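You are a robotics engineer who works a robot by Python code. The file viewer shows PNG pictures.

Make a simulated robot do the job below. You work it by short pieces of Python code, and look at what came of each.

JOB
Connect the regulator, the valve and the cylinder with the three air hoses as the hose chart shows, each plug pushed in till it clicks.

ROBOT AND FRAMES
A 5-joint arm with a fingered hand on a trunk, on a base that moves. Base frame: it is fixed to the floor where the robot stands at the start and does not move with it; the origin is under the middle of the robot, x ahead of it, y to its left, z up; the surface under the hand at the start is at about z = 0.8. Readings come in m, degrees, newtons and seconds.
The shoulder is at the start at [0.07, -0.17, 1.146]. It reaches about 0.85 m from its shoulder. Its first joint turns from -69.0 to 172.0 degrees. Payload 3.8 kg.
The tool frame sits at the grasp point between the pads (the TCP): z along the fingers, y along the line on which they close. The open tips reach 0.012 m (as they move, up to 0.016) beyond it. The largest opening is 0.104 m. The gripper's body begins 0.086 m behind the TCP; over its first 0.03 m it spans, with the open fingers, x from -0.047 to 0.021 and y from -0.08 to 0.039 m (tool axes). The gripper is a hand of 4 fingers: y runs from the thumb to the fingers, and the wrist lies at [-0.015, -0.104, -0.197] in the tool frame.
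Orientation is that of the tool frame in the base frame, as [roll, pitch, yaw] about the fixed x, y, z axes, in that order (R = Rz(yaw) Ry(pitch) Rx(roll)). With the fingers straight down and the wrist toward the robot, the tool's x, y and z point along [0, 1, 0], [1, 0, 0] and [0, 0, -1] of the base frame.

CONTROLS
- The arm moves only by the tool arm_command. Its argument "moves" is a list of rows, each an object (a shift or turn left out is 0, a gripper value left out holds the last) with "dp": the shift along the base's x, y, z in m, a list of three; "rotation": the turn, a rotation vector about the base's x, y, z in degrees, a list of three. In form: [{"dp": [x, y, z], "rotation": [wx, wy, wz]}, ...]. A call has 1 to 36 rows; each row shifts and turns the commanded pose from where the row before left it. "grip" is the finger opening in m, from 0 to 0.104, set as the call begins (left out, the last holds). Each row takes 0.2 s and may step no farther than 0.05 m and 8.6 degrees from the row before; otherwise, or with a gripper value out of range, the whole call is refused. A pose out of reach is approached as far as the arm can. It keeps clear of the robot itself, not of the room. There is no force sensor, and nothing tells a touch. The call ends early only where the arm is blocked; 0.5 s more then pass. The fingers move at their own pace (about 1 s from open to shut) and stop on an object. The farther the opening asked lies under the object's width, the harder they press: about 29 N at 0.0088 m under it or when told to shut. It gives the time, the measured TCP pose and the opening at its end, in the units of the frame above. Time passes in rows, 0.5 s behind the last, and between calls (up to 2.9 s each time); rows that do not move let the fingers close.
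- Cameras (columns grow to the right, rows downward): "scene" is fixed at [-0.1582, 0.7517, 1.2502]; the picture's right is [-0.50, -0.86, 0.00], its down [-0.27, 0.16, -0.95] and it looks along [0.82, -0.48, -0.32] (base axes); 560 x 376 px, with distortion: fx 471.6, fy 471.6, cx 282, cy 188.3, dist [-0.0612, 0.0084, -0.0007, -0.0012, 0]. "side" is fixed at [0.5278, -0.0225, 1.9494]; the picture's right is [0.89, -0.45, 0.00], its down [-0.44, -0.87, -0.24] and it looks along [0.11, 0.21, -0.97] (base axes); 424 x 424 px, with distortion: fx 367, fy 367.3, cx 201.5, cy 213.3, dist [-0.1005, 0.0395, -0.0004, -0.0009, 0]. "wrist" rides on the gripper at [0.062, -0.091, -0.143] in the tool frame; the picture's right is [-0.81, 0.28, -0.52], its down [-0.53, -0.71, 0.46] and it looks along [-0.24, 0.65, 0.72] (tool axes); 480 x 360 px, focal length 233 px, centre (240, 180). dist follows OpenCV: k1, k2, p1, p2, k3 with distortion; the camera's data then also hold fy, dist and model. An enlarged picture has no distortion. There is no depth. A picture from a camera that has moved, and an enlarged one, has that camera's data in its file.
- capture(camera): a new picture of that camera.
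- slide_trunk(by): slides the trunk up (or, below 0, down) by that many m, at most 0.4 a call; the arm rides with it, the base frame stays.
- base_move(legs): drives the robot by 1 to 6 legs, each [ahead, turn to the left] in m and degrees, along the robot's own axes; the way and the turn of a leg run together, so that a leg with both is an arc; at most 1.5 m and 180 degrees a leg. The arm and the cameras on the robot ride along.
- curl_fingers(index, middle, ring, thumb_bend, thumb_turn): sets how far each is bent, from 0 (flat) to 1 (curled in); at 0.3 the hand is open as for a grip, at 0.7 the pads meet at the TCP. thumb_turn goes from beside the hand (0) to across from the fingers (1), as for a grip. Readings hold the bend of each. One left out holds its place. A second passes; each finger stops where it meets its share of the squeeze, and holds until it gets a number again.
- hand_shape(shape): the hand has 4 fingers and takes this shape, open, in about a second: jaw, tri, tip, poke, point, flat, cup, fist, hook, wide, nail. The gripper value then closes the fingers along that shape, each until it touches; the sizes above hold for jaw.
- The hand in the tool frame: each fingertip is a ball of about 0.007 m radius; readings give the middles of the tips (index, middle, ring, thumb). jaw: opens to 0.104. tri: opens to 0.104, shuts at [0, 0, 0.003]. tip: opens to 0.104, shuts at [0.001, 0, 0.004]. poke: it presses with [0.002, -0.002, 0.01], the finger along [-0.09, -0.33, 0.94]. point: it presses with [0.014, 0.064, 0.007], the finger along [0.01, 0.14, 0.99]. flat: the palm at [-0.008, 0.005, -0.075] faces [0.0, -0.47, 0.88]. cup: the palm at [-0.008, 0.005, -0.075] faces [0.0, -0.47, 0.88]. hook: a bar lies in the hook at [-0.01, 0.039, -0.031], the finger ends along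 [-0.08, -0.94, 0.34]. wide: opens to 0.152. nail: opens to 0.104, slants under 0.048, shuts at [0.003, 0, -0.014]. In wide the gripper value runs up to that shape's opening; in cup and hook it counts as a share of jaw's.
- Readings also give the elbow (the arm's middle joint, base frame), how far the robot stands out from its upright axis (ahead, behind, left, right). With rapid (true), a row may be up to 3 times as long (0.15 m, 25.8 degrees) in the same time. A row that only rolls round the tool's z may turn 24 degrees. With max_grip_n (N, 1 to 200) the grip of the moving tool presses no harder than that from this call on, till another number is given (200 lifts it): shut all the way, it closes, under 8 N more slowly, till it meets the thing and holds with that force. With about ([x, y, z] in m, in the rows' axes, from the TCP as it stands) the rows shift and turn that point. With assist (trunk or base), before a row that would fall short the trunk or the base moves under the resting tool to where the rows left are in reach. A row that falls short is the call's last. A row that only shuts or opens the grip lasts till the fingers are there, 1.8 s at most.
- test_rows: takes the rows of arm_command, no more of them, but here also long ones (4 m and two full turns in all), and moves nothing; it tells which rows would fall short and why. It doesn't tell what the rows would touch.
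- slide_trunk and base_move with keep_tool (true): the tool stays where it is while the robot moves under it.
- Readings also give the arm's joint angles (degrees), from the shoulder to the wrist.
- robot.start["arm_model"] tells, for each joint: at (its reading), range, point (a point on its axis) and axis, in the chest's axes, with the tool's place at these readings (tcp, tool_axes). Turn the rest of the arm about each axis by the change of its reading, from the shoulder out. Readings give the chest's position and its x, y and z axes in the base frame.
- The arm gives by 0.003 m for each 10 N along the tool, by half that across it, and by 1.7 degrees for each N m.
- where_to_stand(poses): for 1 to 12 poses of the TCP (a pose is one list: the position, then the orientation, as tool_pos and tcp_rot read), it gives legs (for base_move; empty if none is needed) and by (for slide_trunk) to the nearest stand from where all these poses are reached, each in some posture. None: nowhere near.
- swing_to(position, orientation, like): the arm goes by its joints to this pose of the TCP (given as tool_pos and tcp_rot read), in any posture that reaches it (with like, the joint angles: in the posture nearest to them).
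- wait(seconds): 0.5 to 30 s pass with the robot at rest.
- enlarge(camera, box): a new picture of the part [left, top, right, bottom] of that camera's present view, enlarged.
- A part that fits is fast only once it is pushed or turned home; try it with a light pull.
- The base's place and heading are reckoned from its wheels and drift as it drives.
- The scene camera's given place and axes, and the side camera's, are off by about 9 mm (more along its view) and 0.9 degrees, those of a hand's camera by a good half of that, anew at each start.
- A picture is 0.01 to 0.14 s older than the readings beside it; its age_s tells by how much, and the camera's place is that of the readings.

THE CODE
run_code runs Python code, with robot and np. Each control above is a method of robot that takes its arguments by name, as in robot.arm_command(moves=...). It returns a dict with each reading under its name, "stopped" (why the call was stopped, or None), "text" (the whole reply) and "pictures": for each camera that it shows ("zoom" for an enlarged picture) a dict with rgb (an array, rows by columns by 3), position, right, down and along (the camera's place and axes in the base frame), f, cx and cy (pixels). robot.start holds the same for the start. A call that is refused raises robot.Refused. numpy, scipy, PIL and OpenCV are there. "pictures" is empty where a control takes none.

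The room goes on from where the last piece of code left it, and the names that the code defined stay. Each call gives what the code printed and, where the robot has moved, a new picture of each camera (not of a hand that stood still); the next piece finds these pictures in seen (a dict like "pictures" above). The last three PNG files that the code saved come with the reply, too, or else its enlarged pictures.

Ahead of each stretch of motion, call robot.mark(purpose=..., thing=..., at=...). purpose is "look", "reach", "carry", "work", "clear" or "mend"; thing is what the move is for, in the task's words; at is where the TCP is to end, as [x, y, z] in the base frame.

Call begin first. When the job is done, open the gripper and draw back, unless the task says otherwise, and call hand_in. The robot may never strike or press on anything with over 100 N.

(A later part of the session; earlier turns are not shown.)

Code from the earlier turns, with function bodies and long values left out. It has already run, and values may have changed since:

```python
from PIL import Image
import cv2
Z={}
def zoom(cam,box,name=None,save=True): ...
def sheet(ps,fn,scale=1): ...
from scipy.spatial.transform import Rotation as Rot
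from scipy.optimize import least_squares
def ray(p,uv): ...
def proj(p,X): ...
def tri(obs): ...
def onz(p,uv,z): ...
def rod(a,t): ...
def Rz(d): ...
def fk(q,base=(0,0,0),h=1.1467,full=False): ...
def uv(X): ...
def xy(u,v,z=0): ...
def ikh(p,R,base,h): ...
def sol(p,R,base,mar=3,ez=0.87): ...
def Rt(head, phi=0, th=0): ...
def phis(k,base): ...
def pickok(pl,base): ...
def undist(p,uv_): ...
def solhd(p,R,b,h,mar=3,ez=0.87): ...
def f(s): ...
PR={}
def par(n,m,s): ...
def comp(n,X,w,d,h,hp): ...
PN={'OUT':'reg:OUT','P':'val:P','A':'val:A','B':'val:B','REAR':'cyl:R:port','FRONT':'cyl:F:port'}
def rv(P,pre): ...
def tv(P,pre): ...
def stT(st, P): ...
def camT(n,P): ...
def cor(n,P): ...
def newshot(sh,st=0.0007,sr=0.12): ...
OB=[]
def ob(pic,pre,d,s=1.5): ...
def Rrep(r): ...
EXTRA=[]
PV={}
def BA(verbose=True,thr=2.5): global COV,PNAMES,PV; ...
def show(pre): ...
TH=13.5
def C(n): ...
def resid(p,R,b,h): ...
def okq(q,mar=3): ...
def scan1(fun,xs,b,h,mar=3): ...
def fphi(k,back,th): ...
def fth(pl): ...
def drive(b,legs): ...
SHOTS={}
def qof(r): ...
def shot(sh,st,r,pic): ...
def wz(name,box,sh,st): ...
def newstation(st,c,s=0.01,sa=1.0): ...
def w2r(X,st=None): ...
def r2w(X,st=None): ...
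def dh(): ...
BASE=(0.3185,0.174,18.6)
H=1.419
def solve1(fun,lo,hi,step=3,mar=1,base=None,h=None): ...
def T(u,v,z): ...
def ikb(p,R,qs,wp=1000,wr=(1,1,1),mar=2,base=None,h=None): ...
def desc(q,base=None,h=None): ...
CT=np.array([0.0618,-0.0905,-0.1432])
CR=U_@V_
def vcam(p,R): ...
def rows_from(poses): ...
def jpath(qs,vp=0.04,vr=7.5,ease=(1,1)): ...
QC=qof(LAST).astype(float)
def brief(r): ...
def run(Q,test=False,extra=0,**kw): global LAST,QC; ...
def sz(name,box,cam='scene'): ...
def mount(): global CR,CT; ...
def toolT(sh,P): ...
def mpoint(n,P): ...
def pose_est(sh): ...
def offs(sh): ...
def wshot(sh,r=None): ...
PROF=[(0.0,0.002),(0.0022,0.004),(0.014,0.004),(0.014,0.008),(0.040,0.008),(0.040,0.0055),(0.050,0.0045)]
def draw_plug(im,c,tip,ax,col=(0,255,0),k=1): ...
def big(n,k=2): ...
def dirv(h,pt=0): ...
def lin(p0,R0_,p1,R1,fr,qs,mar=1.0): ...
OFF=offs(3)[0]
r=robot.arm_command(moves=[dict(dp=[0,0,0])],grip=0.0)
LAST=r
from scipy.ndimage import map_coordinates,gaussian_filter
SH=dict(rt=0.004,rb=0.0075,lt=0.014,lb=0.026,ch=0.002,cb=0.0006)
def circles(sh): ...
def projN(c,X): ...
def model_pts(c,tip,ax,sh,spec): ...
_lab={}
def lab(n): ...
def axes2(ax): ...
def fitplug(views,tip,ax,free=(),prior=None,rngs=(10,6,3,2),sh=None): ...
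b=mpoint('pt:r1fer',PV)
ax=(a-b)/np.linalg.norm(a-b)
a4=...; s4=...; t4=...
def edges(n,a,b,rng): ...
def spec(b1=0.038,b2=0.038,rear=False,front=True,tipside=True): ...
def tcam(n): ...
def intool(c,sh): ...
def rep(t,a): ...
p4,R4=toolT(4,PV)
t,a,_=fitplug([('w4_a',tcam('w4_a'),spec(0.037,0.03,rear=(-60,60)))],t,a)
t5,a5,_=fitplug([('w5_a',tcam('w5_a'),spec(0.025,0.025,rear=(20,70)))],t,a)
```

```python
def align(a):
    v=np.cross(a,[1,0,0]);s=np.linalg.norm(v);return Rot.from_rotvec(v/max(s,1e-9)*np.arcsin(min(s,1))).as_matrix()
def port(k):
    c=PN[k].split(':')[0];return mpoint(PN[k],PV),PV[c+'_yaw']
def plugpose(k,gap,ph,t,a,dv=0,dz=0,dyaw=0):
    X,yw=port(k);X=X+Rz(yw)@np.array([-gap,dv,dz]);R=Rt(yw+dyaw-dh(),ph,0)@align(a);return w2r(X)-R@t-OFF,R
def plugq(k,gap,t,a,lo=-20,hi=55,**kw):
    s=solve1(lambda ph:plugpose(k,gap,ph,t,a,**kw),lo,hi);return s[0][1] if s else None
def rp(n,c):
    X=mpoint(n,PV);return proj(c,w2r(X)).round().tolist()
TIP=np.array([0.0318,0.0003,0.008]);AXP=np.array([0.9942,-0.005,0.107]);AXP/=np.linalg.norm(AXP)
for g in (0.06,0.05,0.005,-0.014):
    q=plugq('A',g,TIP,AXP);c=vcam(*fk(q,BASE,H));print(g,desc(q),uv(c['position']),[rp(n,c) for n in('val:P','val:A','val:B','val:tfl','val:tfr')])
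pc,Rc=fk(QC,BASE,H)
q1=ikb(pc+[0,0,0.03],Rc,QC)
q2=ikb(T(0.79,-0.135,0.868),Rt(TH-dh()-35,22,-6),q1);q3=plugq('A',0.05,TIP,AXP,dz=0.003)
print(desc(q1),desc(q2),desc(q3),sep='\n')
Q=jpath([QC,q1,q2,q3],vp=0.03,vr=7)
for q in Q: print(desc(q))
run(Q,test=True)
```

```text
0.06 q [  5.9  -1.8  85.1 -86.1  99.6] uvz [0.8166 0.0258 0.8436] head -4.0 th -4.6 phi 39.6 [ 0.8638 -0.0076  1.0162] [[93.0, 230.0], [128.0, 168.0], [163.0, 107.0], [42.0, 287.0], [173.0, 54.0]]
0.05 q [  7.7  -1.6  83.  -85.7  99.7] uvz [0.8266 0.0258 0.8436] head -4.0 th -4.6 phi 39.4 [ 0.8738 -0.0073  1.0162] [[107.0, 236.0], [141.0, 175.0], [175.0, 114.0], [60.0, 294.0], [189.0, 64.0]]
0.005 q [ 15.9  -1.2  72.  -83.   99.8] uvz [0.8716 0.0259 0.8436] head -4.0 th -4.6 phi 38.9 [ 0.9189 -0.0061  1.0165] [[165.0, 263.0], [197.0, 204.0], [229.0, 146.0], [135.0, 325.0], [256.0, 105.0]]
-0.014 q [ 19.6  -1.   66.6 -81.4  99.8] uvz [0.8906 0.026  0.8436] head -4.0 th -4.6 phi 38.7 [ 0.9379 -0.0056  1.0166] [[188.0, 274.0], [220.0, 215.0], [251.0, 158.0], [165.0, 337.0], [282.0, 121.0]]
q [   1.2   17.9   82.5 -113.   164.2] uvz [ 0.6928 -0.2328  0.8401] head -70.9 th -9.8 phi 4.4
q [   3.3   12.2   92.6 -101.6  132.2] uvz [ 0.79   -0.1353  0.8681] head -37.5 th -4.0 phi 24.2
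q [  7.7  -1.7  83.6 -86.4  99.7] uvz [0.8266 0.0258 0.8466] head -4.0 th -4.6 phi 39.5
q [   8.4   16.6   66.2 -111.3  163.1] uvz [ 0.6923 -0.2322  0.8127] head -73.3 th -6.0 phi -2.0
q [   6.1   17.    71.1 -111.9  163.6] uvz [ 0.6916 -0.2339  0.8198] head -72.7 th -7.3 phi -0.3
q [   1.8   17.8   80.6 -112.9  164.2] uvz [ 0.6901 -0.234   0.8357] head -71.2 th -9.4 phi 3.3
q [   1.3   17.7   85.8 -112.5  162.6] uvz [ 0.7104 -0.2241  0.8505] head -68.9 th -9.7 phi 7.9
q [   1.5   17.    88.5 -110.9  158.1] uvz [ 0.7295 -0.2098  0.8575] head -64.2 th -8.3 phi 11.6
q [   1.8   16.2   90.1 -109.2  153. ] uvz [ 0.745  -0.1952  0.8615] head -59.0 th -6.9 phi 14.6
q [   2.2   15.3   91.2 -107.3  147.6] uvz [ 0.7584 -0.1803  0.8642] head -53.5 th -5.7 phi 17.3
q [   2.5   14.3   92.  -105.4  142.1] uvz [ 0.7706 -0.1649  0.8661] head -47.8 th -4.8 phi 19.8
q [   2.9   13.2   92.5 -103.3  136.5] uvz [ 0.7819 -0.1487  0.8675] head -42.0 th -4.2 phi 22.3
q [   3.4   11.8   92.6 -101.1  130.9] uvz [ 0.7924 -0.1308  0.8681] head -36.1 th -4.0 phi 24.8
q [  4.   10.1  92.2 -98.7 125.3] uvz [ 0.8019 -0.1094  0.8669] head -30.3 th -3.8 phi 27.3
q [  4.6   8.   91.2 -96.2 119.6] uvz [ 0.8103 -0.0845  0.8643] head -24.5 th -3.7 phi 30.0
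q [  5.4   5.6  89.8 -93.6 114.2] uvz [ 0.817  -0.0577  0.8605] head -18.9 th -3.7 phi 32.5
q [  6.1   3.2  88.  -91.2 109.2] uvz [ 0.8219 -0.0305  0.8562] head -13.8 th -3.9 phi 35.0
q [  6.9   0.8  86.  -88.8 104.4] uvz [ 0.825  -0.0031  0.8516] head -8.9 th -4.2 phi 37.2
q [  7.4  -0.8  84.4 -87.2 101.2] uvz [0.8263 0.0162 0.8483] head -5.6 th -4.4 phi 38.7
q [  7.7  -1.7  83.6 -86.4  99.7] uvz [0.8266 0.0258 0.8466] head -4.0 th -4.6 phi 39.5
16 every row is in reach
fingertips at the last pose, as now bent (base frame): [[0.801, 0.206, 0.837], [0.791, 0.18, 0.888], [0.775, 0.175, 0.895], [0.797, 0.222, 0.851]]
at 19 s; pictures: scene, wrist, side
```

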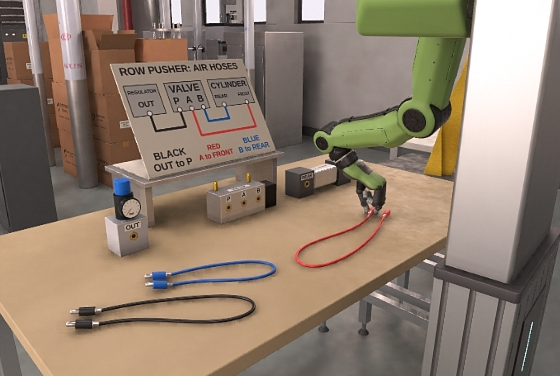

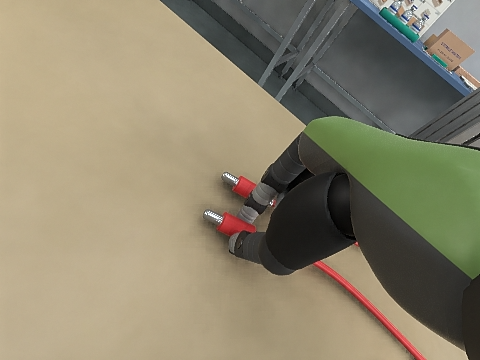

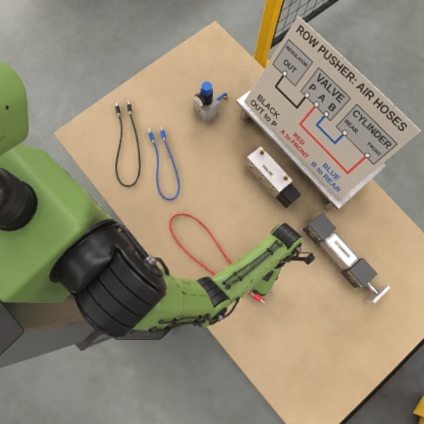

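```python
q3=plugq('A',0.06,TIP,AXP,dz=0.002)
Q=jpath([QC,q1,q2,q3],vp=0.028,vr=7)
robot.mark(purpose='carry',thing='red hose plug to valve port A',at=[float(v) for v in fk(plugq('A',0.005,TIP,AXP),BASE,H)[0]])
r=run(Q);wshot(6)
wz('w6_p',[190,185,270,245],6,1);wz('w6_v',[20,45,220,300],6,1);sz('s6_a',[195,170,285,230])
```

```text
t 23.0 stopped None pos [0.7897, 0.2078, 0.8444] rot [-140.4, -4.7, 8.7] open 0.0055 q [  5.9  -1.7  85.4 -86.2  99.8] chest [0.3182, 0.1751, 1.4191] [-0.872, 0.068]
   tips [[0.0007, 0.0114, 0.0041], [-0.0092, -0.0018, -0.0586], [-0.0258, -0.0043, -0.0646], [0.0035, -0.011, 0.0037]] [0.66, 1.0, 1.0, 0.67, 1.0]
   aim [0.7903 0.2079 0.8456] q [  5.9  -1.8  85.6 -86.6  99.6] err mm [-0.6 -0.1 -1.2] rot err [ 0.  -0.1 -0.3]
at 23 s; pictures: scene, wrist, side, 058_zoom.png, 059_zoom.png, 060_zoom.png
```

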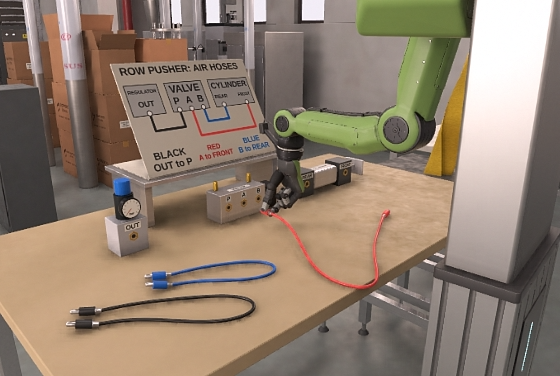

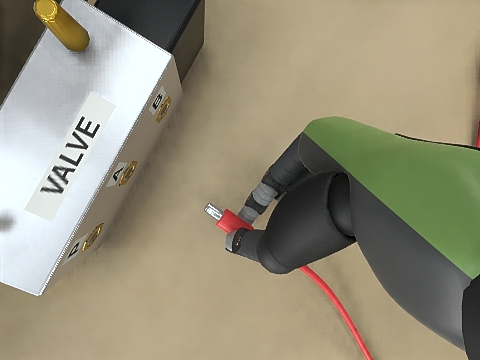

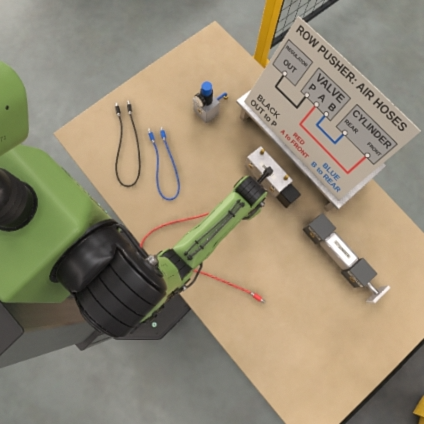

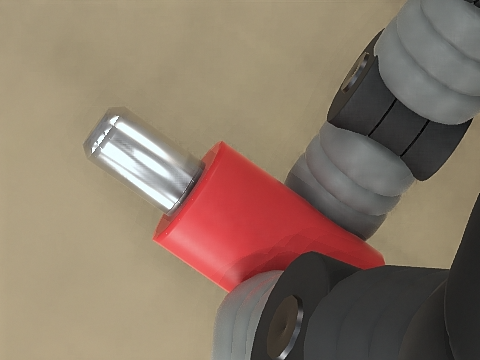

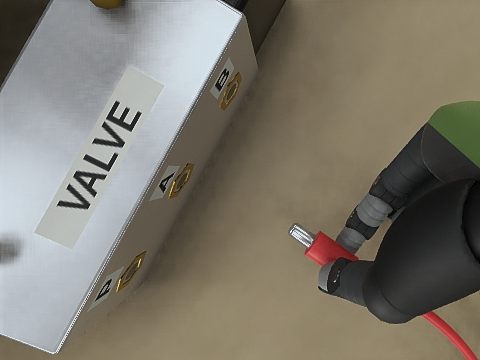

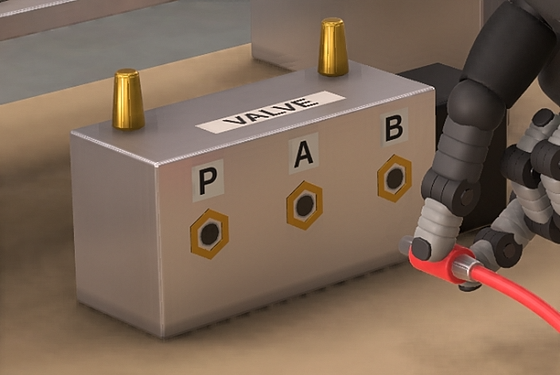

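```python
r=robot.capture(camera='wrist');print(r['text'])
wz('w6_p2',[190,185,270,245],6,1);print(np.abs(Z['w6_p2']['rgb'].astype(int)-Z['w6_p']['rgb']).mean())
wz('w6_A',[88,143,168,203],6,1);wz('w6_P',[20,215,140,305],6,1);wz('w6_B',[122,45,242,135],6,1)
```

```text
taken
0.8282831790123457
at 23 s; pictures: 064_zoom.png, 065_zoom.png, 066_zoom.png
```

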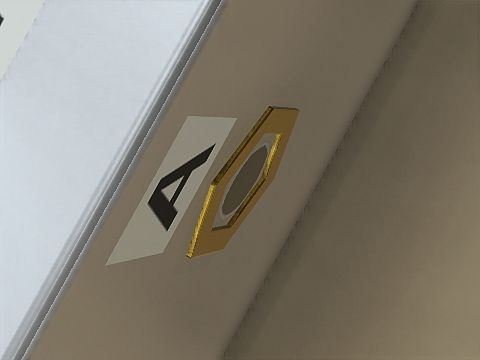

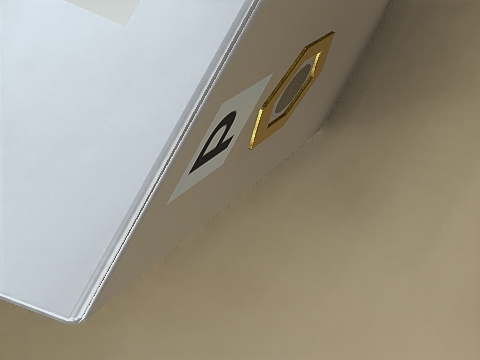

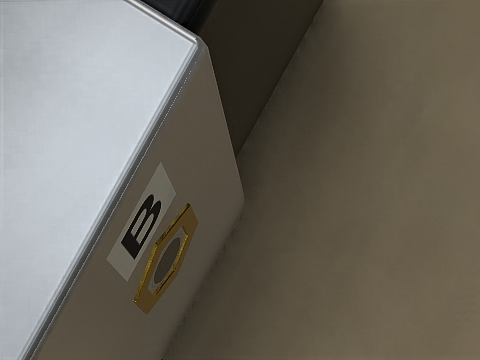

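```python
ob('w6_A','val:',dict(A=(243.5,181)),1.0);ob('w6_P','val:',dict(P=(292,90)),1.0);ob('w6_B','val:',dict(B=(167,260)),1.0)
ob('w6_P','val:',dict(tfl=(79,326),bfl=(330,127)),3);ob('w6_B','val:',dict(tfr=(203,39),bfr=(245,203)),3)
ob('s6_a','tl:6:',dict(t=(433,240)),2.5)
BA();show(['wrist','st1','sh6','val','z0']);print(offs(6))
def yprior(r,w=2000):
    ft=np.array(r['fingertips']);m=(ft[0]+ft[3])/2
    def f(t,a,s):
        c=t+a*((m-t)@a);return [(c[1]-m[1])*w,(c[2]-m[2]-0.0005)*w*0.5]
    return f
a0=Rz(9)@AXP;t0=np.array([0.002,0.0002,0.0045])+a0*0.031
t6,a6,_=fitplug([('w6_p',tcam('w6_p'),spec(0.025,0.025,rear=(40,70)))],t0,a0,rngs=(14,10,6,3,2));rep(t6,a6)
t6,a6,_=fitplug([('w6_p',tcam('w6_p'),spec(0.025,0.025,rear=(40,70)))],t6,a6,prior=yprior(LAST));rep(t6,a6)
im=big('s6_a',3);PROF[:]=[(0,.0022),(.002,.004),(.014,.004),(.014,.0075),(.04,.0075),(.04,.005),(.05,.0042)]
draw_plug(im,intool(C('s6_a'),6),t6,a6,k=3);Image.fromarray(im[600:950,1100:1600]).resize((1000,700)).save('o.png')
```

```text
cost 138.1614021848605 n 286
  outlier w6_P val:bfl [-8.1559  5.3064]
wrist_t0=-0.0035(0.0005) wrist_r0=-0.0652(0.1385) wrist_t1=-0.0034(0.0005) wrist_r1=0.3562(0.1376) wrist_t2=0.0053(0.0007) wrist_r2=0.0218(0.1271)
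st1_x=-0.0022(0.0014) st1_y=0.0036(0.0017) st1_a=0.5488(0.1724)
sh6_t0=-0.0000(0.0006) sh6_r0=0.0977(0.1079) sh6_t1=0.0004(0.0006) sh6_r1=-0.0669(0.1103) sh6_t2=-0.0001(0.0005) sh6_r2=-0.0140(0.1065)
val_x=0.8759(0.0016) val_y=0.2395(0.0015) val_yaw=13.8131(0.2462) val_w=0.1487(0.0005) val_d=0.0584(0.0005) val_h=0.0746(0.0005) val_hp=0.0388(0.0003) val_p=0.0503(0.0002) val_o=-0.0004(0.0002)
z0=0.8015(0.0006)
(array([-0.0004, -0.0003,  0.    ]), array([ 0.1553, -0.1131, -0.1788]))
median res px 0.17
tip in tool mm [32.31  7.29 10.46] axis [0.9783 0.1633 0.1275] yaw 9.5 pitch(z) 7.3 at x=0: [0.   1.9  6.25]
median res px 0.17
tip in tool mm [32.34  7.25 10.4 ] axis [0.9775 0.1653 0.1308] yaw 9.6 pitch(z) 7.5 at x=0: [0.   1.79 6.07]
at 23 s; pictures: fit.png, o.png
```

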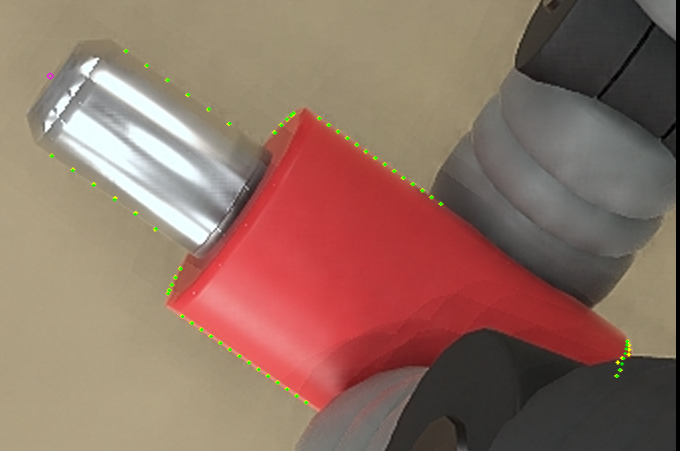

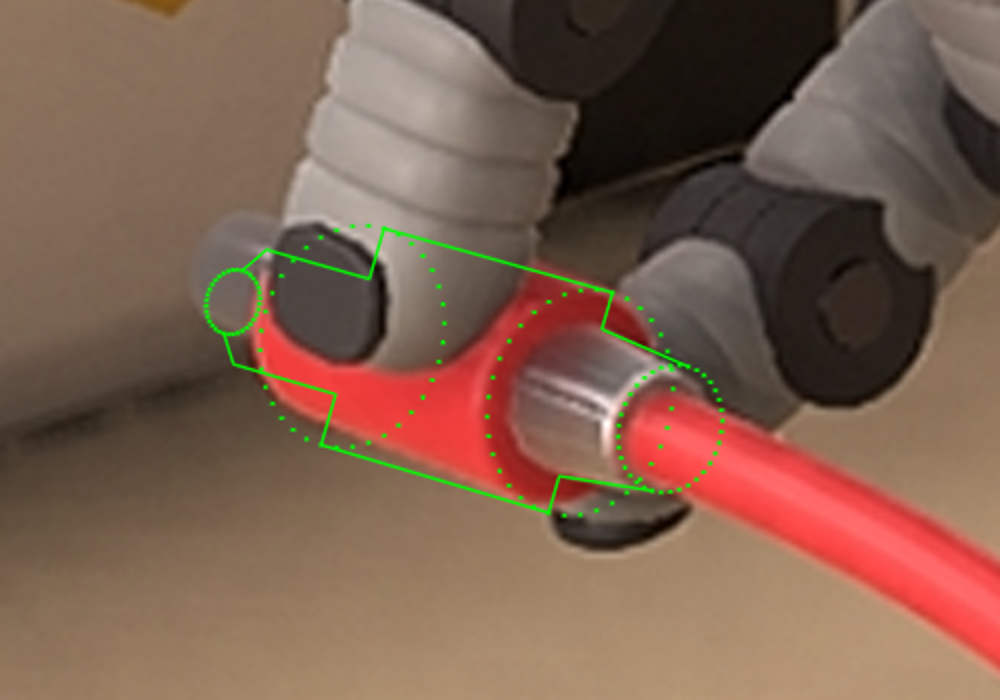

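```python
def ptprior(lst,base=None):
    def f(t,a,s):
        r=[] if base is None else list(base(t,a,s))
        for c,sd,px,w in lst: r+=list((proj(c,t-a*sd)-np.array(px))*w)
        return r
    return f
def over(n,c,t,a,k=3,fn='o.png',extra=()):
    im=big(n,k);draw_plug(im,c,t,a,k=k);P_=np.array([proj(c,t-a*s) for s in(0,0.05)]+[proj(c,X) for X in extra])
    for X in extra: cv2.drawMarker(im,tuple(((proj(c,X)+.5)*k).astype(int).tolist()),(0,255,255),cv2.MARKER_CROSS,14,1)
    m=c['f']/np.linalg.norm(t-c['position'])*0.018
    x0,y0=np.maximum((P_.min(0)-m)*k,0).astype(int);x1,y1=((P_.max(0)+m)*k).astype(int);im=im[y0:y1,x0:x1]
    sc=min(1000/im.shape[1],800/im.shape[0]);Image.fromarray(im).resize((int(im.shape[1]*sc),int(im.shape[0]*sc)),Image.BICUBIC).save(fn);print('overlay origin',x0/k,y0/k,'scale',sc*k)
cs=intool(C('s6_a'),6)
pr=ptprior([(cs,0.001,(405.5,244.3),2),(cs,0.05,(477.3,270.8),2)])
t6,a6,_=fitplug([('w6_p',tcam('w6_p'),spec(0.025,0.025))],t6,a6,prior=pr);rep(t6,a6)
over('s6_a',cs,t6,a6)
for pic in ['s_val','w6_A']: print(pic,proj(C(pic),mpoint('val:A',PV)))
```

```text
median res px 0.17
tip in tool mm [32.31  7.39 10.6 ] axis [0.9763 0.1688 0.1352] yaw 9.8 pitch(z) 7.8 at x=0: [0.   1.8  6.13]
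overlay origin 360.3333333333333 205.66666666666666 scale 6.185567010309278
s_val [304.3123 205.2876]
w6_A [243.1316 181.0325]
at 23 s; pictures: fit.png, o.png
```

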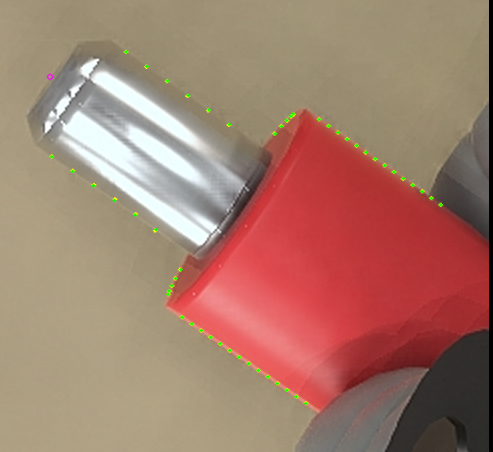

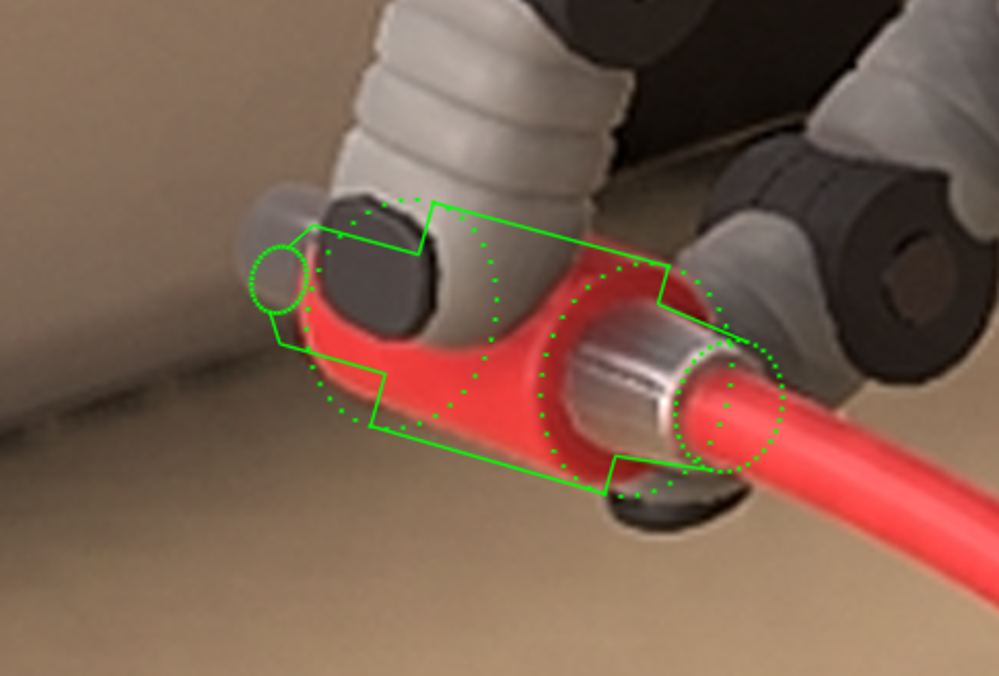

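```python
def combine(cw,t,a,pts=(),r=None,lines=()):
    """cw wrist cam; (t,a) wrist-only fit; pts: (cam,s,px,sigma); r readings for the pinch prior (tool frame only)"""
    e1,e2=axes2(a);u0=proj(cw,t);u1=proj(cw,t-a*0.027);m=t-a*0.02;d0=np.linalg.norm(m-cw['position']);vw=(m-cw['position'])/d0
    tt=(u0-u1)/np.linalg.norm(u0-u1);nn=np.array([-tt[1],tt[0]]);uf=proj(cw,t-a*0.014)
    def un(x):
        b=a+e1*x[3]*0.02+e2*x[4]*0.02;return t+x[:3]*1e-3,b/np.linalg.norm(b)
    def res(x):
        T_,b=un(x);o=[(proj(cw,T_)-u0)@nn/1.0,(proj(cw,T_-b*0.027)-u1)@nn/0.7,(proj(cw,T_-b*0.014)-uf)@tt/1.0,(np.linalg.norm(T_-b*0.02-cw['position'])-d0)/0.0018,((b-a)@vw)/np.radians(4)]
        for c,s,px,sg in pts: o+=list((proj(c,T_-b*s)-np.array(px))/sg)
        if r is not None:
            ft=np.array(r['fingertips']);mm=(ft[0]+ft[3])/2;c=T_+b*((mm-T_)@b);o+=[(c[1]-mm[1]-0.0003)/0.0007,(c[2]-mm[2]-0.0005)/0.0015]
        return np.array(o)
    o=least_squares(res,np.zeros(5));print('res',o.fun.round(1));return un(o.x)
t6b,a6b=combine(tcam('w6_p'),t6,a6,[(cs,0.001,(405,244.3),1.5),(cs,0.05,(476.5,270.8),1.5)],LAST);rep(t6b,a6b)
over('s6_a',cs,t6b,a6b)
OFF=offs(6)[0]
for g in (0.02,0.004,-0.014): print(desc(plugq('A',g,t6b,a6b)))
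```

```text
res [-0.  -0.3  0.2 -1.  -0.7  0.9  0.   0.7 -0.5  1.3  0.7]
tip in tool mm [32.98  6.02  8.37] axis [0.985  0.1445 0.0945] yaw 8.3 pitch(z) 5.4 at x=0: [0.   1.18 5.21]
overlay origin 360.3333333333333 199.0 scale 6.198347107438016
q [ 10.3  -1.1  79.3 -80.1  92.2] uvz [0.8539 0.0259 0.8449] head 3.4 th -9.5 phi 38.5
q [ 13.2  -1.   75.4 -79.2  92.2] uvz [0.8699 0.026  0.8449] head 3.5 th -9.4 phi 38.3
q [ 16.6  -0.8  70.7 -77.8  92.2] uvz [0.888  0.0261 0.8449] head 3.5 th -9.4 phi 38.1
at 23 s; pictures: o.png
```

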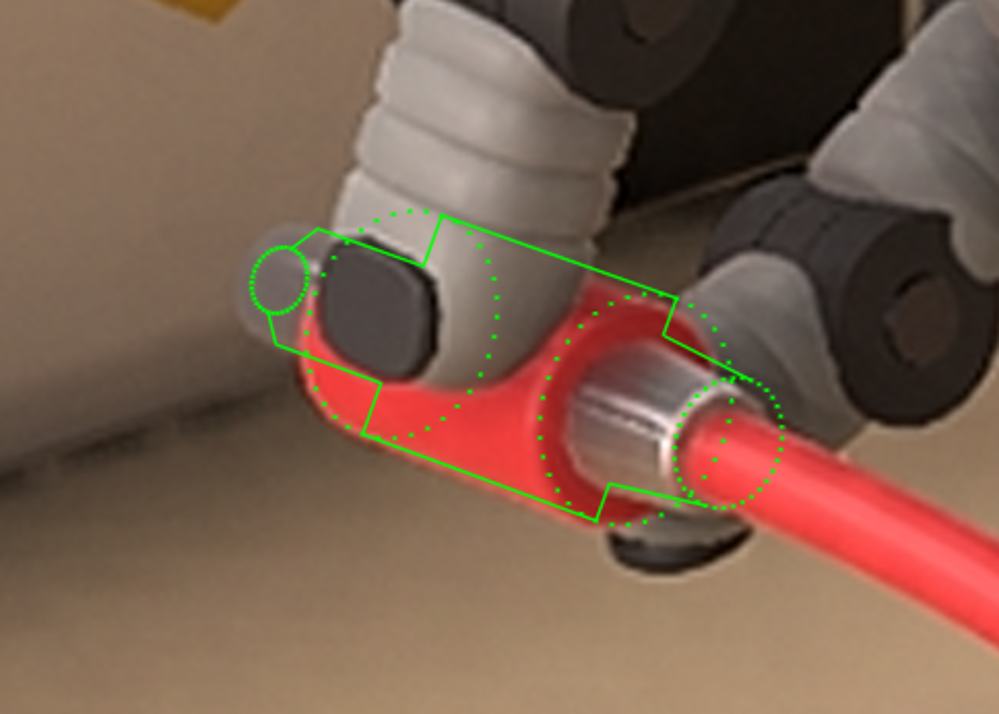

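```python
TIP,AXP=t6b,a6b
Q=jpath([QC,plugq('A',0.02,TIP,AXP),plugq('A',0.004,TIP,AXP)],vp=0.018,vr=4)
r=run(Q);wshot(7)
wz('w7_p',[180,178,260,238],7,1);sz('s7_a',[215,180,275,220])
```

```text
t 24.7 stopped None pos [0.8423, 0.2212, 0.8454] rot [-141.8, -9.6, 16.5] open 0.0054 q [ 13.2  -0.9  75.3 -78.9  92.2] chest [0.3184, 0.1752, 1.4191] [-0.872, 0.068]
   tips [[0.0012, 0.0124, 0.0047], [-0.0092, -0.0018, -0.0586], [-0.0258, -0.0043, -0.0646], [-0.0002, -0.0116, 0.003]] [0.65, 1.0, 1.0, 0.67, 1.0]
   aim [0.8425 0.2198 0.8449] q [ 13.2  -1.   75.4 -79.2  92.2] err mm [-0.2  1.4  0.5] rot err [-0.1 -0.2  0.1]
at 25 s; pictures: scene, wrist, side, 069_zoom.png, 070_zoom.png
```

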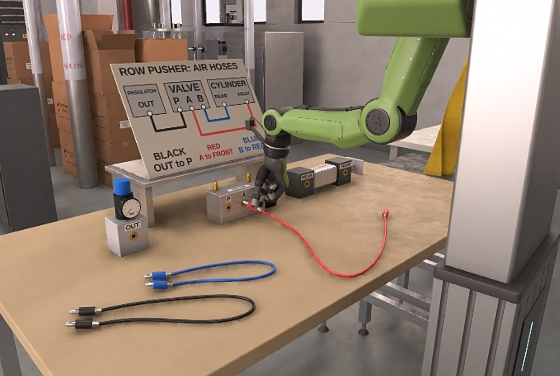

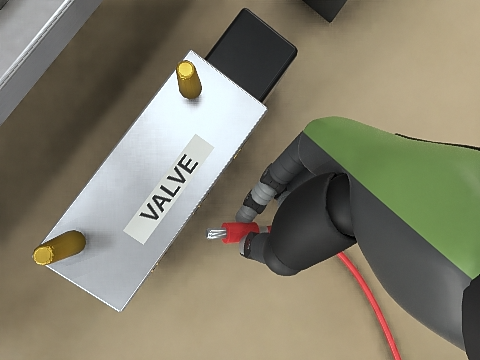

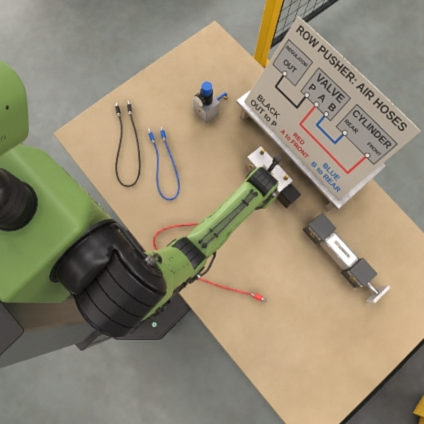

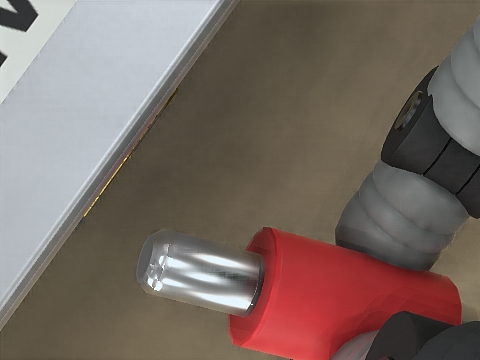

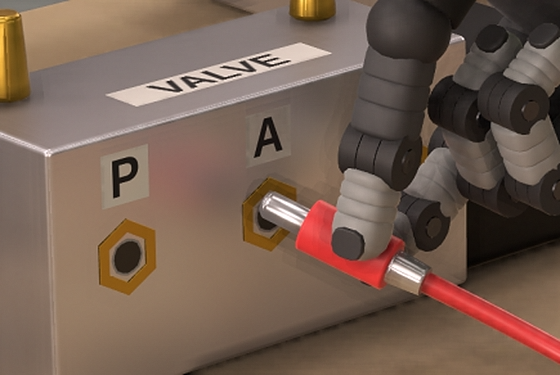

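```python
im=big('w7_p');draw_plug(im,tcam('w7_p'),TIP,AXP,k=2)
c=C('w7_p');cv2.drawMarker(im,tuple(((proj(c,mpoint('val:A',PV))+.5)*2).astype(int).tolist()),(0,255,255),cv2.MARKER_CROSS,14,1)
Image.fromarray(im).save('o1.png')
r=robot.wait(seconds=1.0);brief(r);LAST=r;wshot(8)
wz('w8_p',[190,195,280,262.5],8,1);sz('s8_a',[215,180,275,220])
sheet([Z['w8_p'],Z['s8_a']],'o2.png')
sz('s8_h',[230,180,410,300]);sz('t8_h',[130,150,310,330],'side');sheet([Z['s8_h'],Z['t8_h']],'o3.png')
```

```text
t 26.2 stopped None pos [0.8419, 0.2207, 0.8453] rot [-141.8, -9.6, 16.6] open 0.005 q [ 13.1  -0.9  75.4 -79.   92.2] chest [0.3184, 0.1752, 1.4191] [-0.872, 0.068]
   tips [[0.0011, 0.01, 0.0036], [-0.0092, -0.0018, -0.0586], [-0.0258, -0.0043, -0.0646], [0.0068, -0.0111, 0.0026]] [0.66, 1.0, 1.0, 0.68, 0.98]
at 27 s; pictures: scene, wrist, side, o1.png, o2.png, o3.png
```

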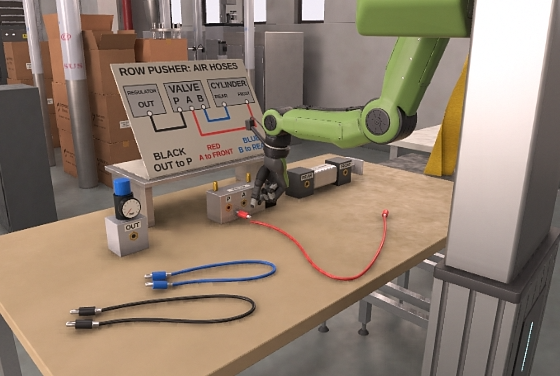

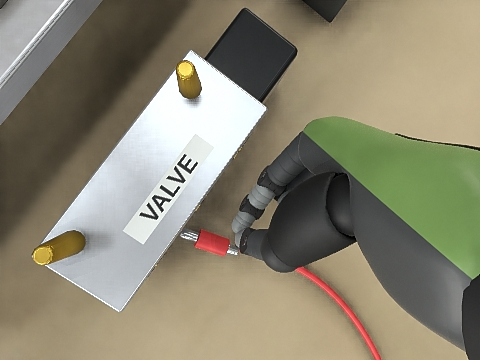

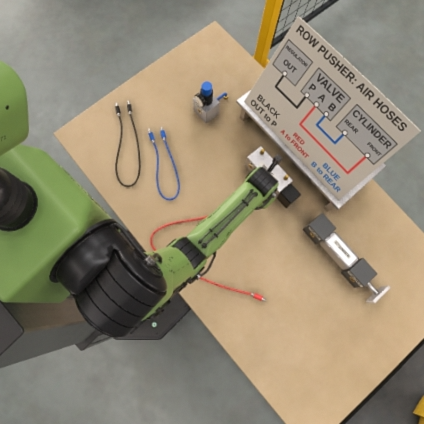

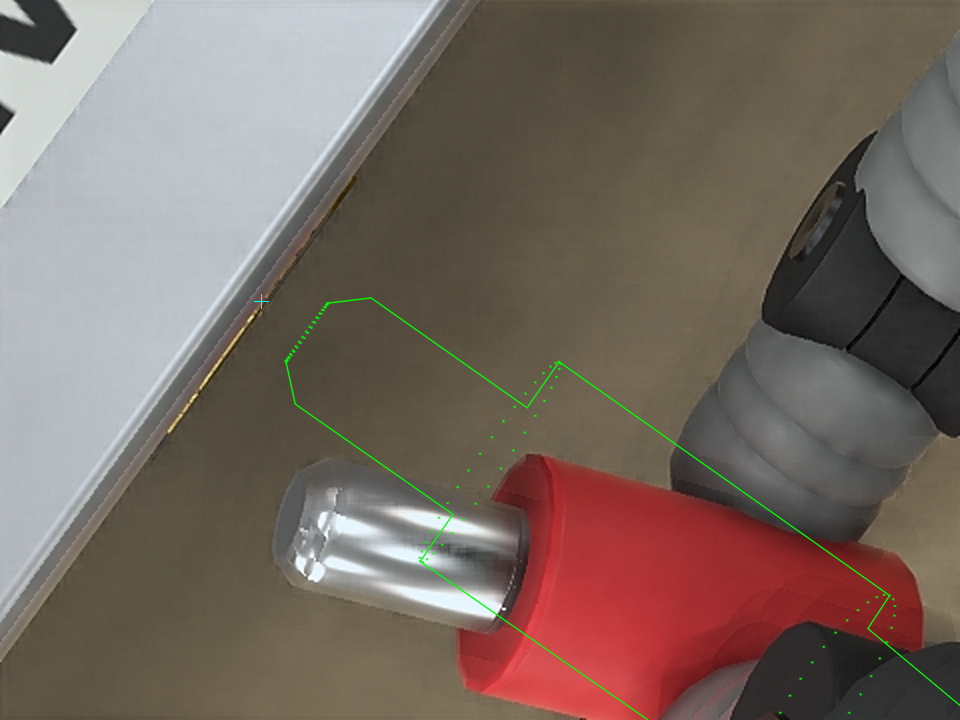

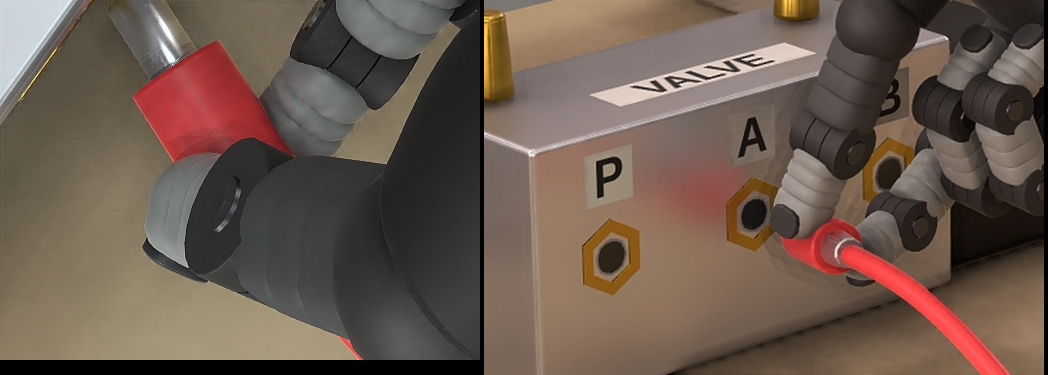

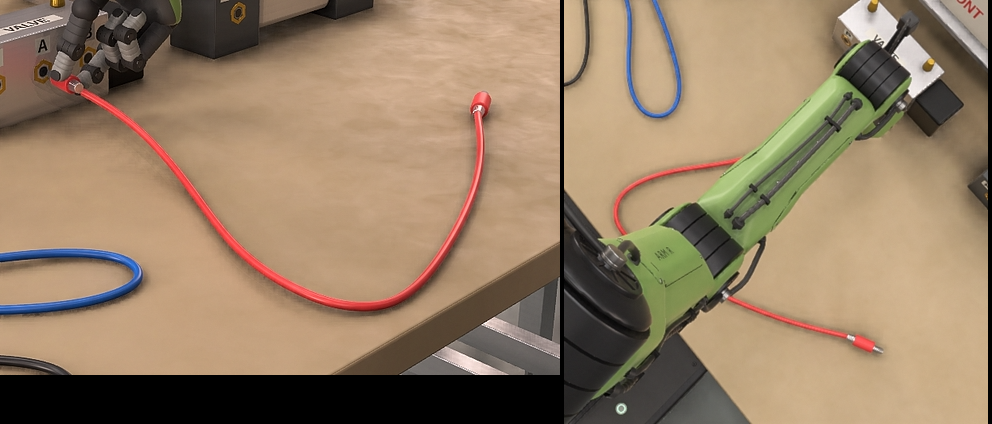

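```python
wshot(9)
wz('w9_p',[170,205,270,280],9,1);sz('s9_a',[215,185,275,225]);sz('s9_h',[230,180,410,300])
```

```text
at 27 s; pictures: 080_zoom.png, 081_zoom.png, 082_zoom.png
```

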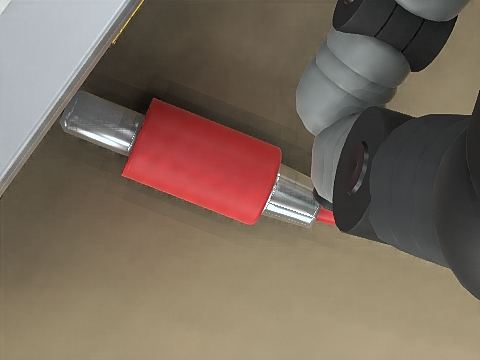

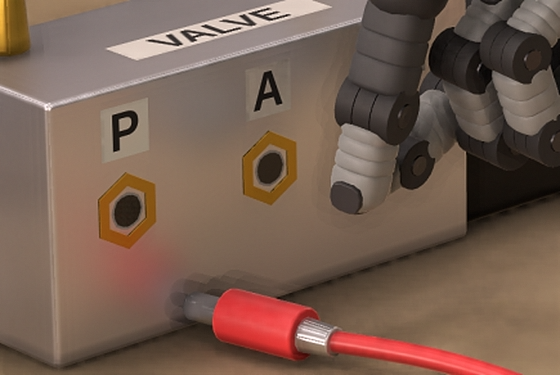

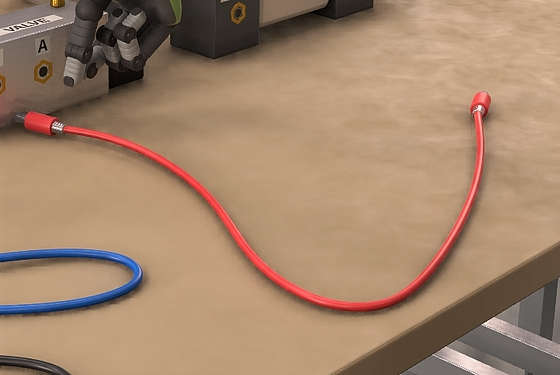

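```python
sz('s9_r2',[355,195,415,235]);sz('t9_r2',[228,265,288,325],'side')
def locate(views,tip,ax,sp=None,zprior=True,rngs=(8,5,3,2)):
    pr=(lambda t,a,s:[((t-a*0.039)[2]-PV['z0']-0.0075)*700]) if zprior else None
    t,a,_=fitplug([(n,C(n),spec(front=False,tipside=False)+[('arc',i,*rg,7) for i,rg in arcs]) for n,arcs in views],tip,ax,prior=pr,rngs=rngs);return t,a
def wrep(t,a): print('tip uvz',uv(t),'head %.1f pitch %.1f'%(np.degrees(np.arctan2(a[1],a[0]))-TH,np.degrees(np.arcsin(a[2]))))
```

```text
at 27 s; pictures: 083_zoom.png, 084_zoom.png
```

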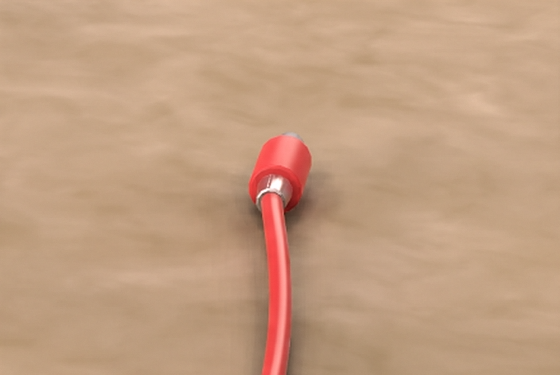

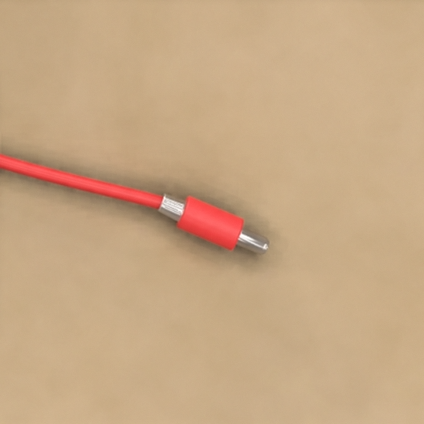

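```python
def two(obs_tip,obs_fer):
    A=tri([(C(n),p) for n,p in obs_tip]);B=tri([(C(n),p) for n,p in obs_fer]);d=A[0]-B[0];L=np.linalg.norm(d);print('len',L,'miss',A[1],B[1]);a=d/L
    t=(A[0]+B[0])/2+a*0.025;wrep(t,a);return t,a
t2,a2=two([('s9_r2',(291,141)),('t9_r2',(268,247))],[('s9_r2',(271,200)),('t9_r2',(163,204))])
def pickq(t,a,s,hgt=0.011,ph=-1,dyaw=0,dy=0,lo=-30,hi=15):
    G=t-a*s;hk=np.degrees(np.arctan2(a[1],a[0]))-dh()+dyaw
    pk=w2r(np.r_[G[:2],PV['z0']+hgt])-OFF+Rt(hk)[:,1]*dy
    s=solve1(lambda th:(pk,Rt(hk,ph,th)),lo,hi);return s[0][1] if s else None
for dyaw in (0,-4,-8):
    q=pickq(t2,a2,0.028,dyaw=dyaw);print(dyaw,None if q is None else desc(q))
print(solve1(lambda th:(T(0.655,-0.245,0.8125),Rt(-64+TH-dh(),-1,th)),-30,15,mar=-8))
```

```text
len 0.049167208412115485 miss [0.0001 0.0001] [0.0003 0.0003]
tip uvz [ 0.6702 -0.2705  0.809 ] head -62.1 pitch 0.3
0 q [  -0.9   18.9   77.3 -110.1  153.3] uvz [ 0.6573 -0.2457  0.8125] head -62.1 th -3.0 phi -1.0
-4 q [  -0.5   18.6   76.8 -110.4  158. ] uvz [ 0.6573 -0.2457  0.8125] head -66.0 th -5.5 phi -1.0
-8 q [  -0.    18.2   76.  -110.7  162.6] uvz [ 0.6573 -0.2457  0.8125] head -70.0 th -7.9 phi -1.0
[(np.float64(-4.259584552976433), array([  -1.2379,   18.698 ,   77.6472, -110.2872,  155.7037]))]
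at 27 s; pictures: none, as the robot has not moved
```

```python
qg=pickq(t2,a2,0.028,dyaw=-2);pg,Rg=fk(qg,BASE,H)
qb=ikb(pg+[0,0,0.04],Rg,qg);print(desc(qb))
qm=ikb(T(0.79,-0.09,0.88),Rt(TH-dh()-25,28,-6),(QC+qb)/2)
Q=jpath([QC,qm,qb],vp=0.04,vr=7.5)
print([uv(r2w(fk(q,BASE,H)[0])).round(3).tolist() for q in Q])
robot.mark(purpose='reach',thing='red hose, other plug',at=[float(v) for v in pg])
r=run(Q)
r=robot.hand_shape(shape='tri');brief(r);LAST=r;wshot(10)
wz('w10_a',[160,150,304,258],10,1);sz('s10_a',[340,170,430,230])
```

```text
q [  -7.4   20.8   92.8 -113.   156.9] uvz [ 0.6574 -0.2461  0.8507] head -61.1 th -8.7 phi 3.7
[[0.87, 0.026, 0.845], [0.866, 0.017, 0.849], [0.858, -0.001, 0.859], [0.843, -0.025, 0.872], [0.826, -0.049, 0.882], [0.806, -0.072, 0.884], [0.785, -0.096, 0.878], [0.763, -0.119, 0.87], [0.741, -0.143, 0.865], [0.719, -0.167, 0.86], [0.698, -0.192, 0.857], [0.678, -0.218, 0.854], [0.664, -0.237, 0.852], [0.657, -0.246, 0.851]]
t 30.5 stopped None pos [0.6963, -0.0924, 0.8523] rot [-176.2, -8.8, -48.1] open 0.0 q [  -7.2   20.9   93.1 -113.4  156.8] chest [0.3182, 0.1749, 1.4191] [-0.872, 0.068]
   tips [[0.005, -0.0127, -0.0046], [-0.0086, 0.0002, -0.0539], [-0.0247, -0.0043, -0.0663], [-0.0067, 0.0101, -0.0041]] [0.76, 0.98, 1.0, 0.76, 1.0]
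   aim [ 0.6964 -0.093   0.8507] q [  -7.4   20.8   92.8 -113.   156.9] err mm [-0.1  0.6  1.6] rot err [-0.  -0.1  0. ]
t 31.4 stopped None pos [0.6966, -0.0923, 0.8524] rot [-176.2, -8.8, -48.0] open 0.0936 q [  -7.2   21.    93.1 -113.4  156.7] chest [0.3183, 0.175, 1.4191] [-0.872, 0.068]
   tips [[0.0071, 0.055, 0.0036], [-0.0096, 0.0506, 0.0036], [-0.0248, -0.0065, -0.0555], [-0.0004, -0.0529, 0.0038]] [0.33, 0.36, 0.95, 0.33, 0.98]
at 32 s; pictures: scene, wrist, side, 088_zoom.png, 089_zoom.png
```

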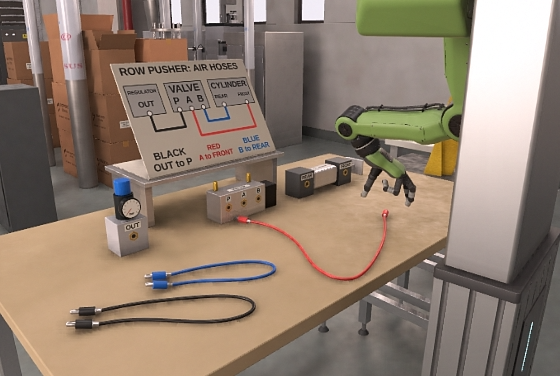

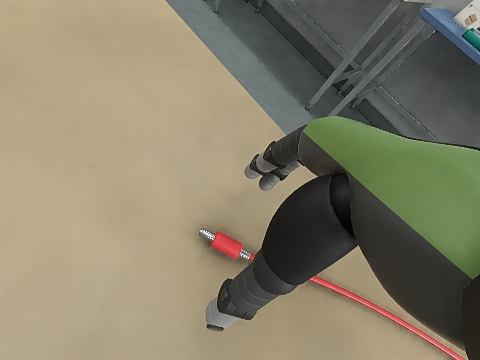

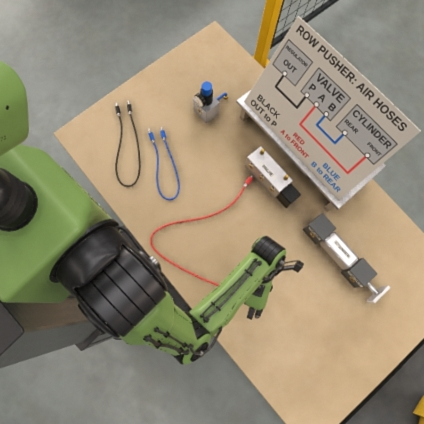

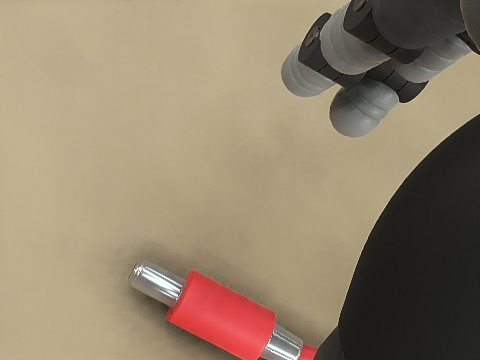

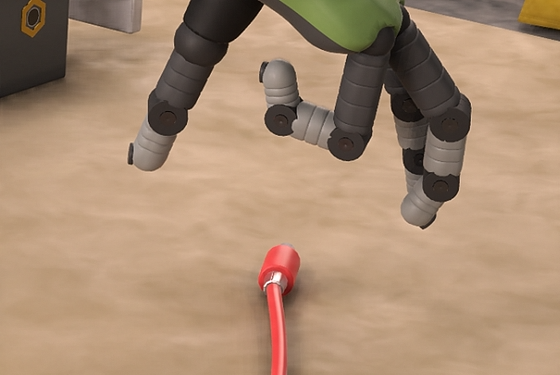

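```python
def addplug(name,t,a):
    for k,X in(('tip',t),('fer',t-a*0.05)):
        for ax_,x in zip('xyz',X): par(f'{name}{k}_{ax_}',x,0.02)
    EXTRA.append(lambda P,n=name:[(np.linalg.norm(mpoint(f'fr:{n}tip',P)-mpoint(f'fr:{n}fer',P))-0.05)/0.0007,((0.22*P[f'{n}tip_z']+0.78*P[f'{n}fer_z'])-P['z0']-0.0075)/0.001])
def getplug(name):
    A=mpoint(f'fr:{name}tip',PV);B=mpoint(f'fr:{name}fer',PV);a=(A-B)/np.linalg.norm(A-B);t=(A+B)/2+a*0.025;wrep(t,a);return t,a
PR['prad']=(0.0075,0.0002)
OB[:]=[o for o in OB if not(o[0]=='w6_P' and o[1]=='val:bfl')]
addplug('r2b',t2,a2)
ob('s9_r2','fr:r2b',dict(tip=(291,141),fer=(271,200)),3);ob('t9_r2','fr:r2b',dict(tip=(268,247),fer=(163,204)),1.5)
ob('w10_a','fr:r2b',dict(tip=(133,273),fer=(299,351)),1.5)
BA();t2,a2=getplug('r2b');print(offs(10))
tw,aw,_=fitplug([('w10_a',C('w10_a'),spec(0.038,0.034,rear=(-50,50)))],t2,a2,prior=lambda t,a,s:[(t[2]-t2[2])*3000,(a[2]-a2[2])*100]);wrep(tw,aw)
OFF=offs(10)[0]
qg=pickq(tw,aw,0.029,dyaw=-1,hgt=0.0112,ph=-0.5);pg,Rg=fk(qg,BASE,H);print(desc(qg))
```

```text
cost 126.90380244488652 n 298
  outlier w6_B val:tfr [6.7834 4.9069]
tip uvz [ 0.6707 -0.2704  0.8083] head -61.2 pitch -1.3
(array([0.0023, 0.0003, 0.0027]), array([-0.0334, -0.076 ,  0.2095]))
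median res px 0.21
tip uvz [ 0.6703 -0.2707  0.8083] head -61.4 pitch 3.1
q [  -1.8   18.8   78.1 -109.4  154.2] uvz [ 0.654  -0.2451  0.8105] head -62.4 th -3.7 phi -0.5
at 32 s; pictures: fit.png
```

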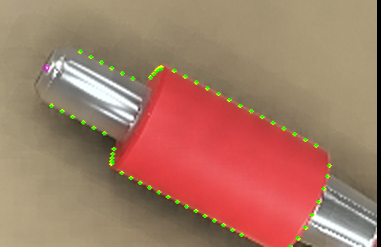

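```python
for sh,s in SHOTS.items():
    r=s['r'];c=s['cam'];Rc=np.c_[c['right'],c['down'],c['along']]@CR.T;pc=c['position']-Rc@CT
    line=f"{sh} pic-read mm {((pc-np.array(r['tool_pos']))*1000).round(1)} rot {np.degrees(Rot.from_matrix(Rc@Rrep(r).T).as_rotvec()).round(2)}"
    if sh>0:
        pf,Rf=fk(qof(r),BASE,H);line+=f" | pic-FK {((pc-pf)*1000).round(1)} rot {np.degrees(Rot.from_matrix(Rc@Rf.T).as_rotvec()).round(2)} | BA {(tv(PV,f'sh{sh}_t')*1000).round(1) if f'sh{sh}_t0' in PV else ''}"
    print(line)
print(PV['z0'])
```

```text
0 pic-read mm [ 2.  -0.1 -0. ] rot [-0.07  0.05  0.13]
1 pic-read mm [ 0.7 -1.2  0. ] rot [ 0.02 -0.11 -0.08] | pic-FK [-1.1  0.  -0.2] rot [ 0.04  0.02 -0.03] | BA [ 0.  -0.2  0. ]
2 pic-read mm [ 1.2 -1.5 -0.6] rot [ 0.04 -0.06 -0.09] | pic-FK [-0.4 -0.6 -0.6] rot [-0.05 -0.01 -0.02] | BA [-0.4  0.1 -0. ]
3 pic-read mm [ 1.8 -2.   0.7] rot [-0.05  0.09 -0.09] | pic-FK [-0.6 -0.1  0.2] rot [-0.01  0.08  0.03] | BA [ 0.4 -0.2 -0.6]
4 pic-read mm [-0.3 -3.3  0.7] rot [ 0.05 -0.03  0.03] | pic-FK [-1.1 -0.1  0.1] rot [ 0.1  -0.02  0.02] | BA [0.1 0.2 0.3]
5 pic-read mm [-0.4 -3.2  0.6] rot [0.05 0.04 0.02] | pic-FK [-1.  -0.1 -0.2] rot [0.1  0.05 0.01] | BA [-0. -0.  0.]
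6 pic-read mm [-0.  -0.9  1.4] rot [0.01 0.08 0.1 ] | pic-FK [-1.4 -0.4  1. ] rot [0.06 0.13 0.01] | BA [ 0.1  0.5 -0.1]
7 pic-read mm [ 0.6 -1.3 -0.6] rot [ 0.08 -0.05 -0.04] | pic-FK [-0.2  0.7  0.6] rot [ 0.03 -0.11  0.03] | BA [-0. -0. -0.]
8 pic-read mm [ 0.7 -1.2 -0.6] rot [ 0.06 -0.05 -0.15] | pic-FK [0.4 0.5 0.7] rot [ 0.05 -0.2   0.01] | BA [0. 0. 0.]
9 pic-read mm [ 0.6 -1.1 -0.5] rot [ 0.07 -0.04 -0.15] | pic-FK [0.3 0.6 0.8] rot [ 0.05 -0.19  0.01] | BA [0. 0. 0.]
10 pic-read mm [2.4 0.2 0.7] rot [0.03 0.03 0.08] | pic-FK [ 0.9  1.8 -0.2] rot [ 0.15 -0.1   0.06] | BA [-0.2 -0.5  0.2]
0.8019190032788797
at 32 s; pictures: none, as the robot has not moved
```

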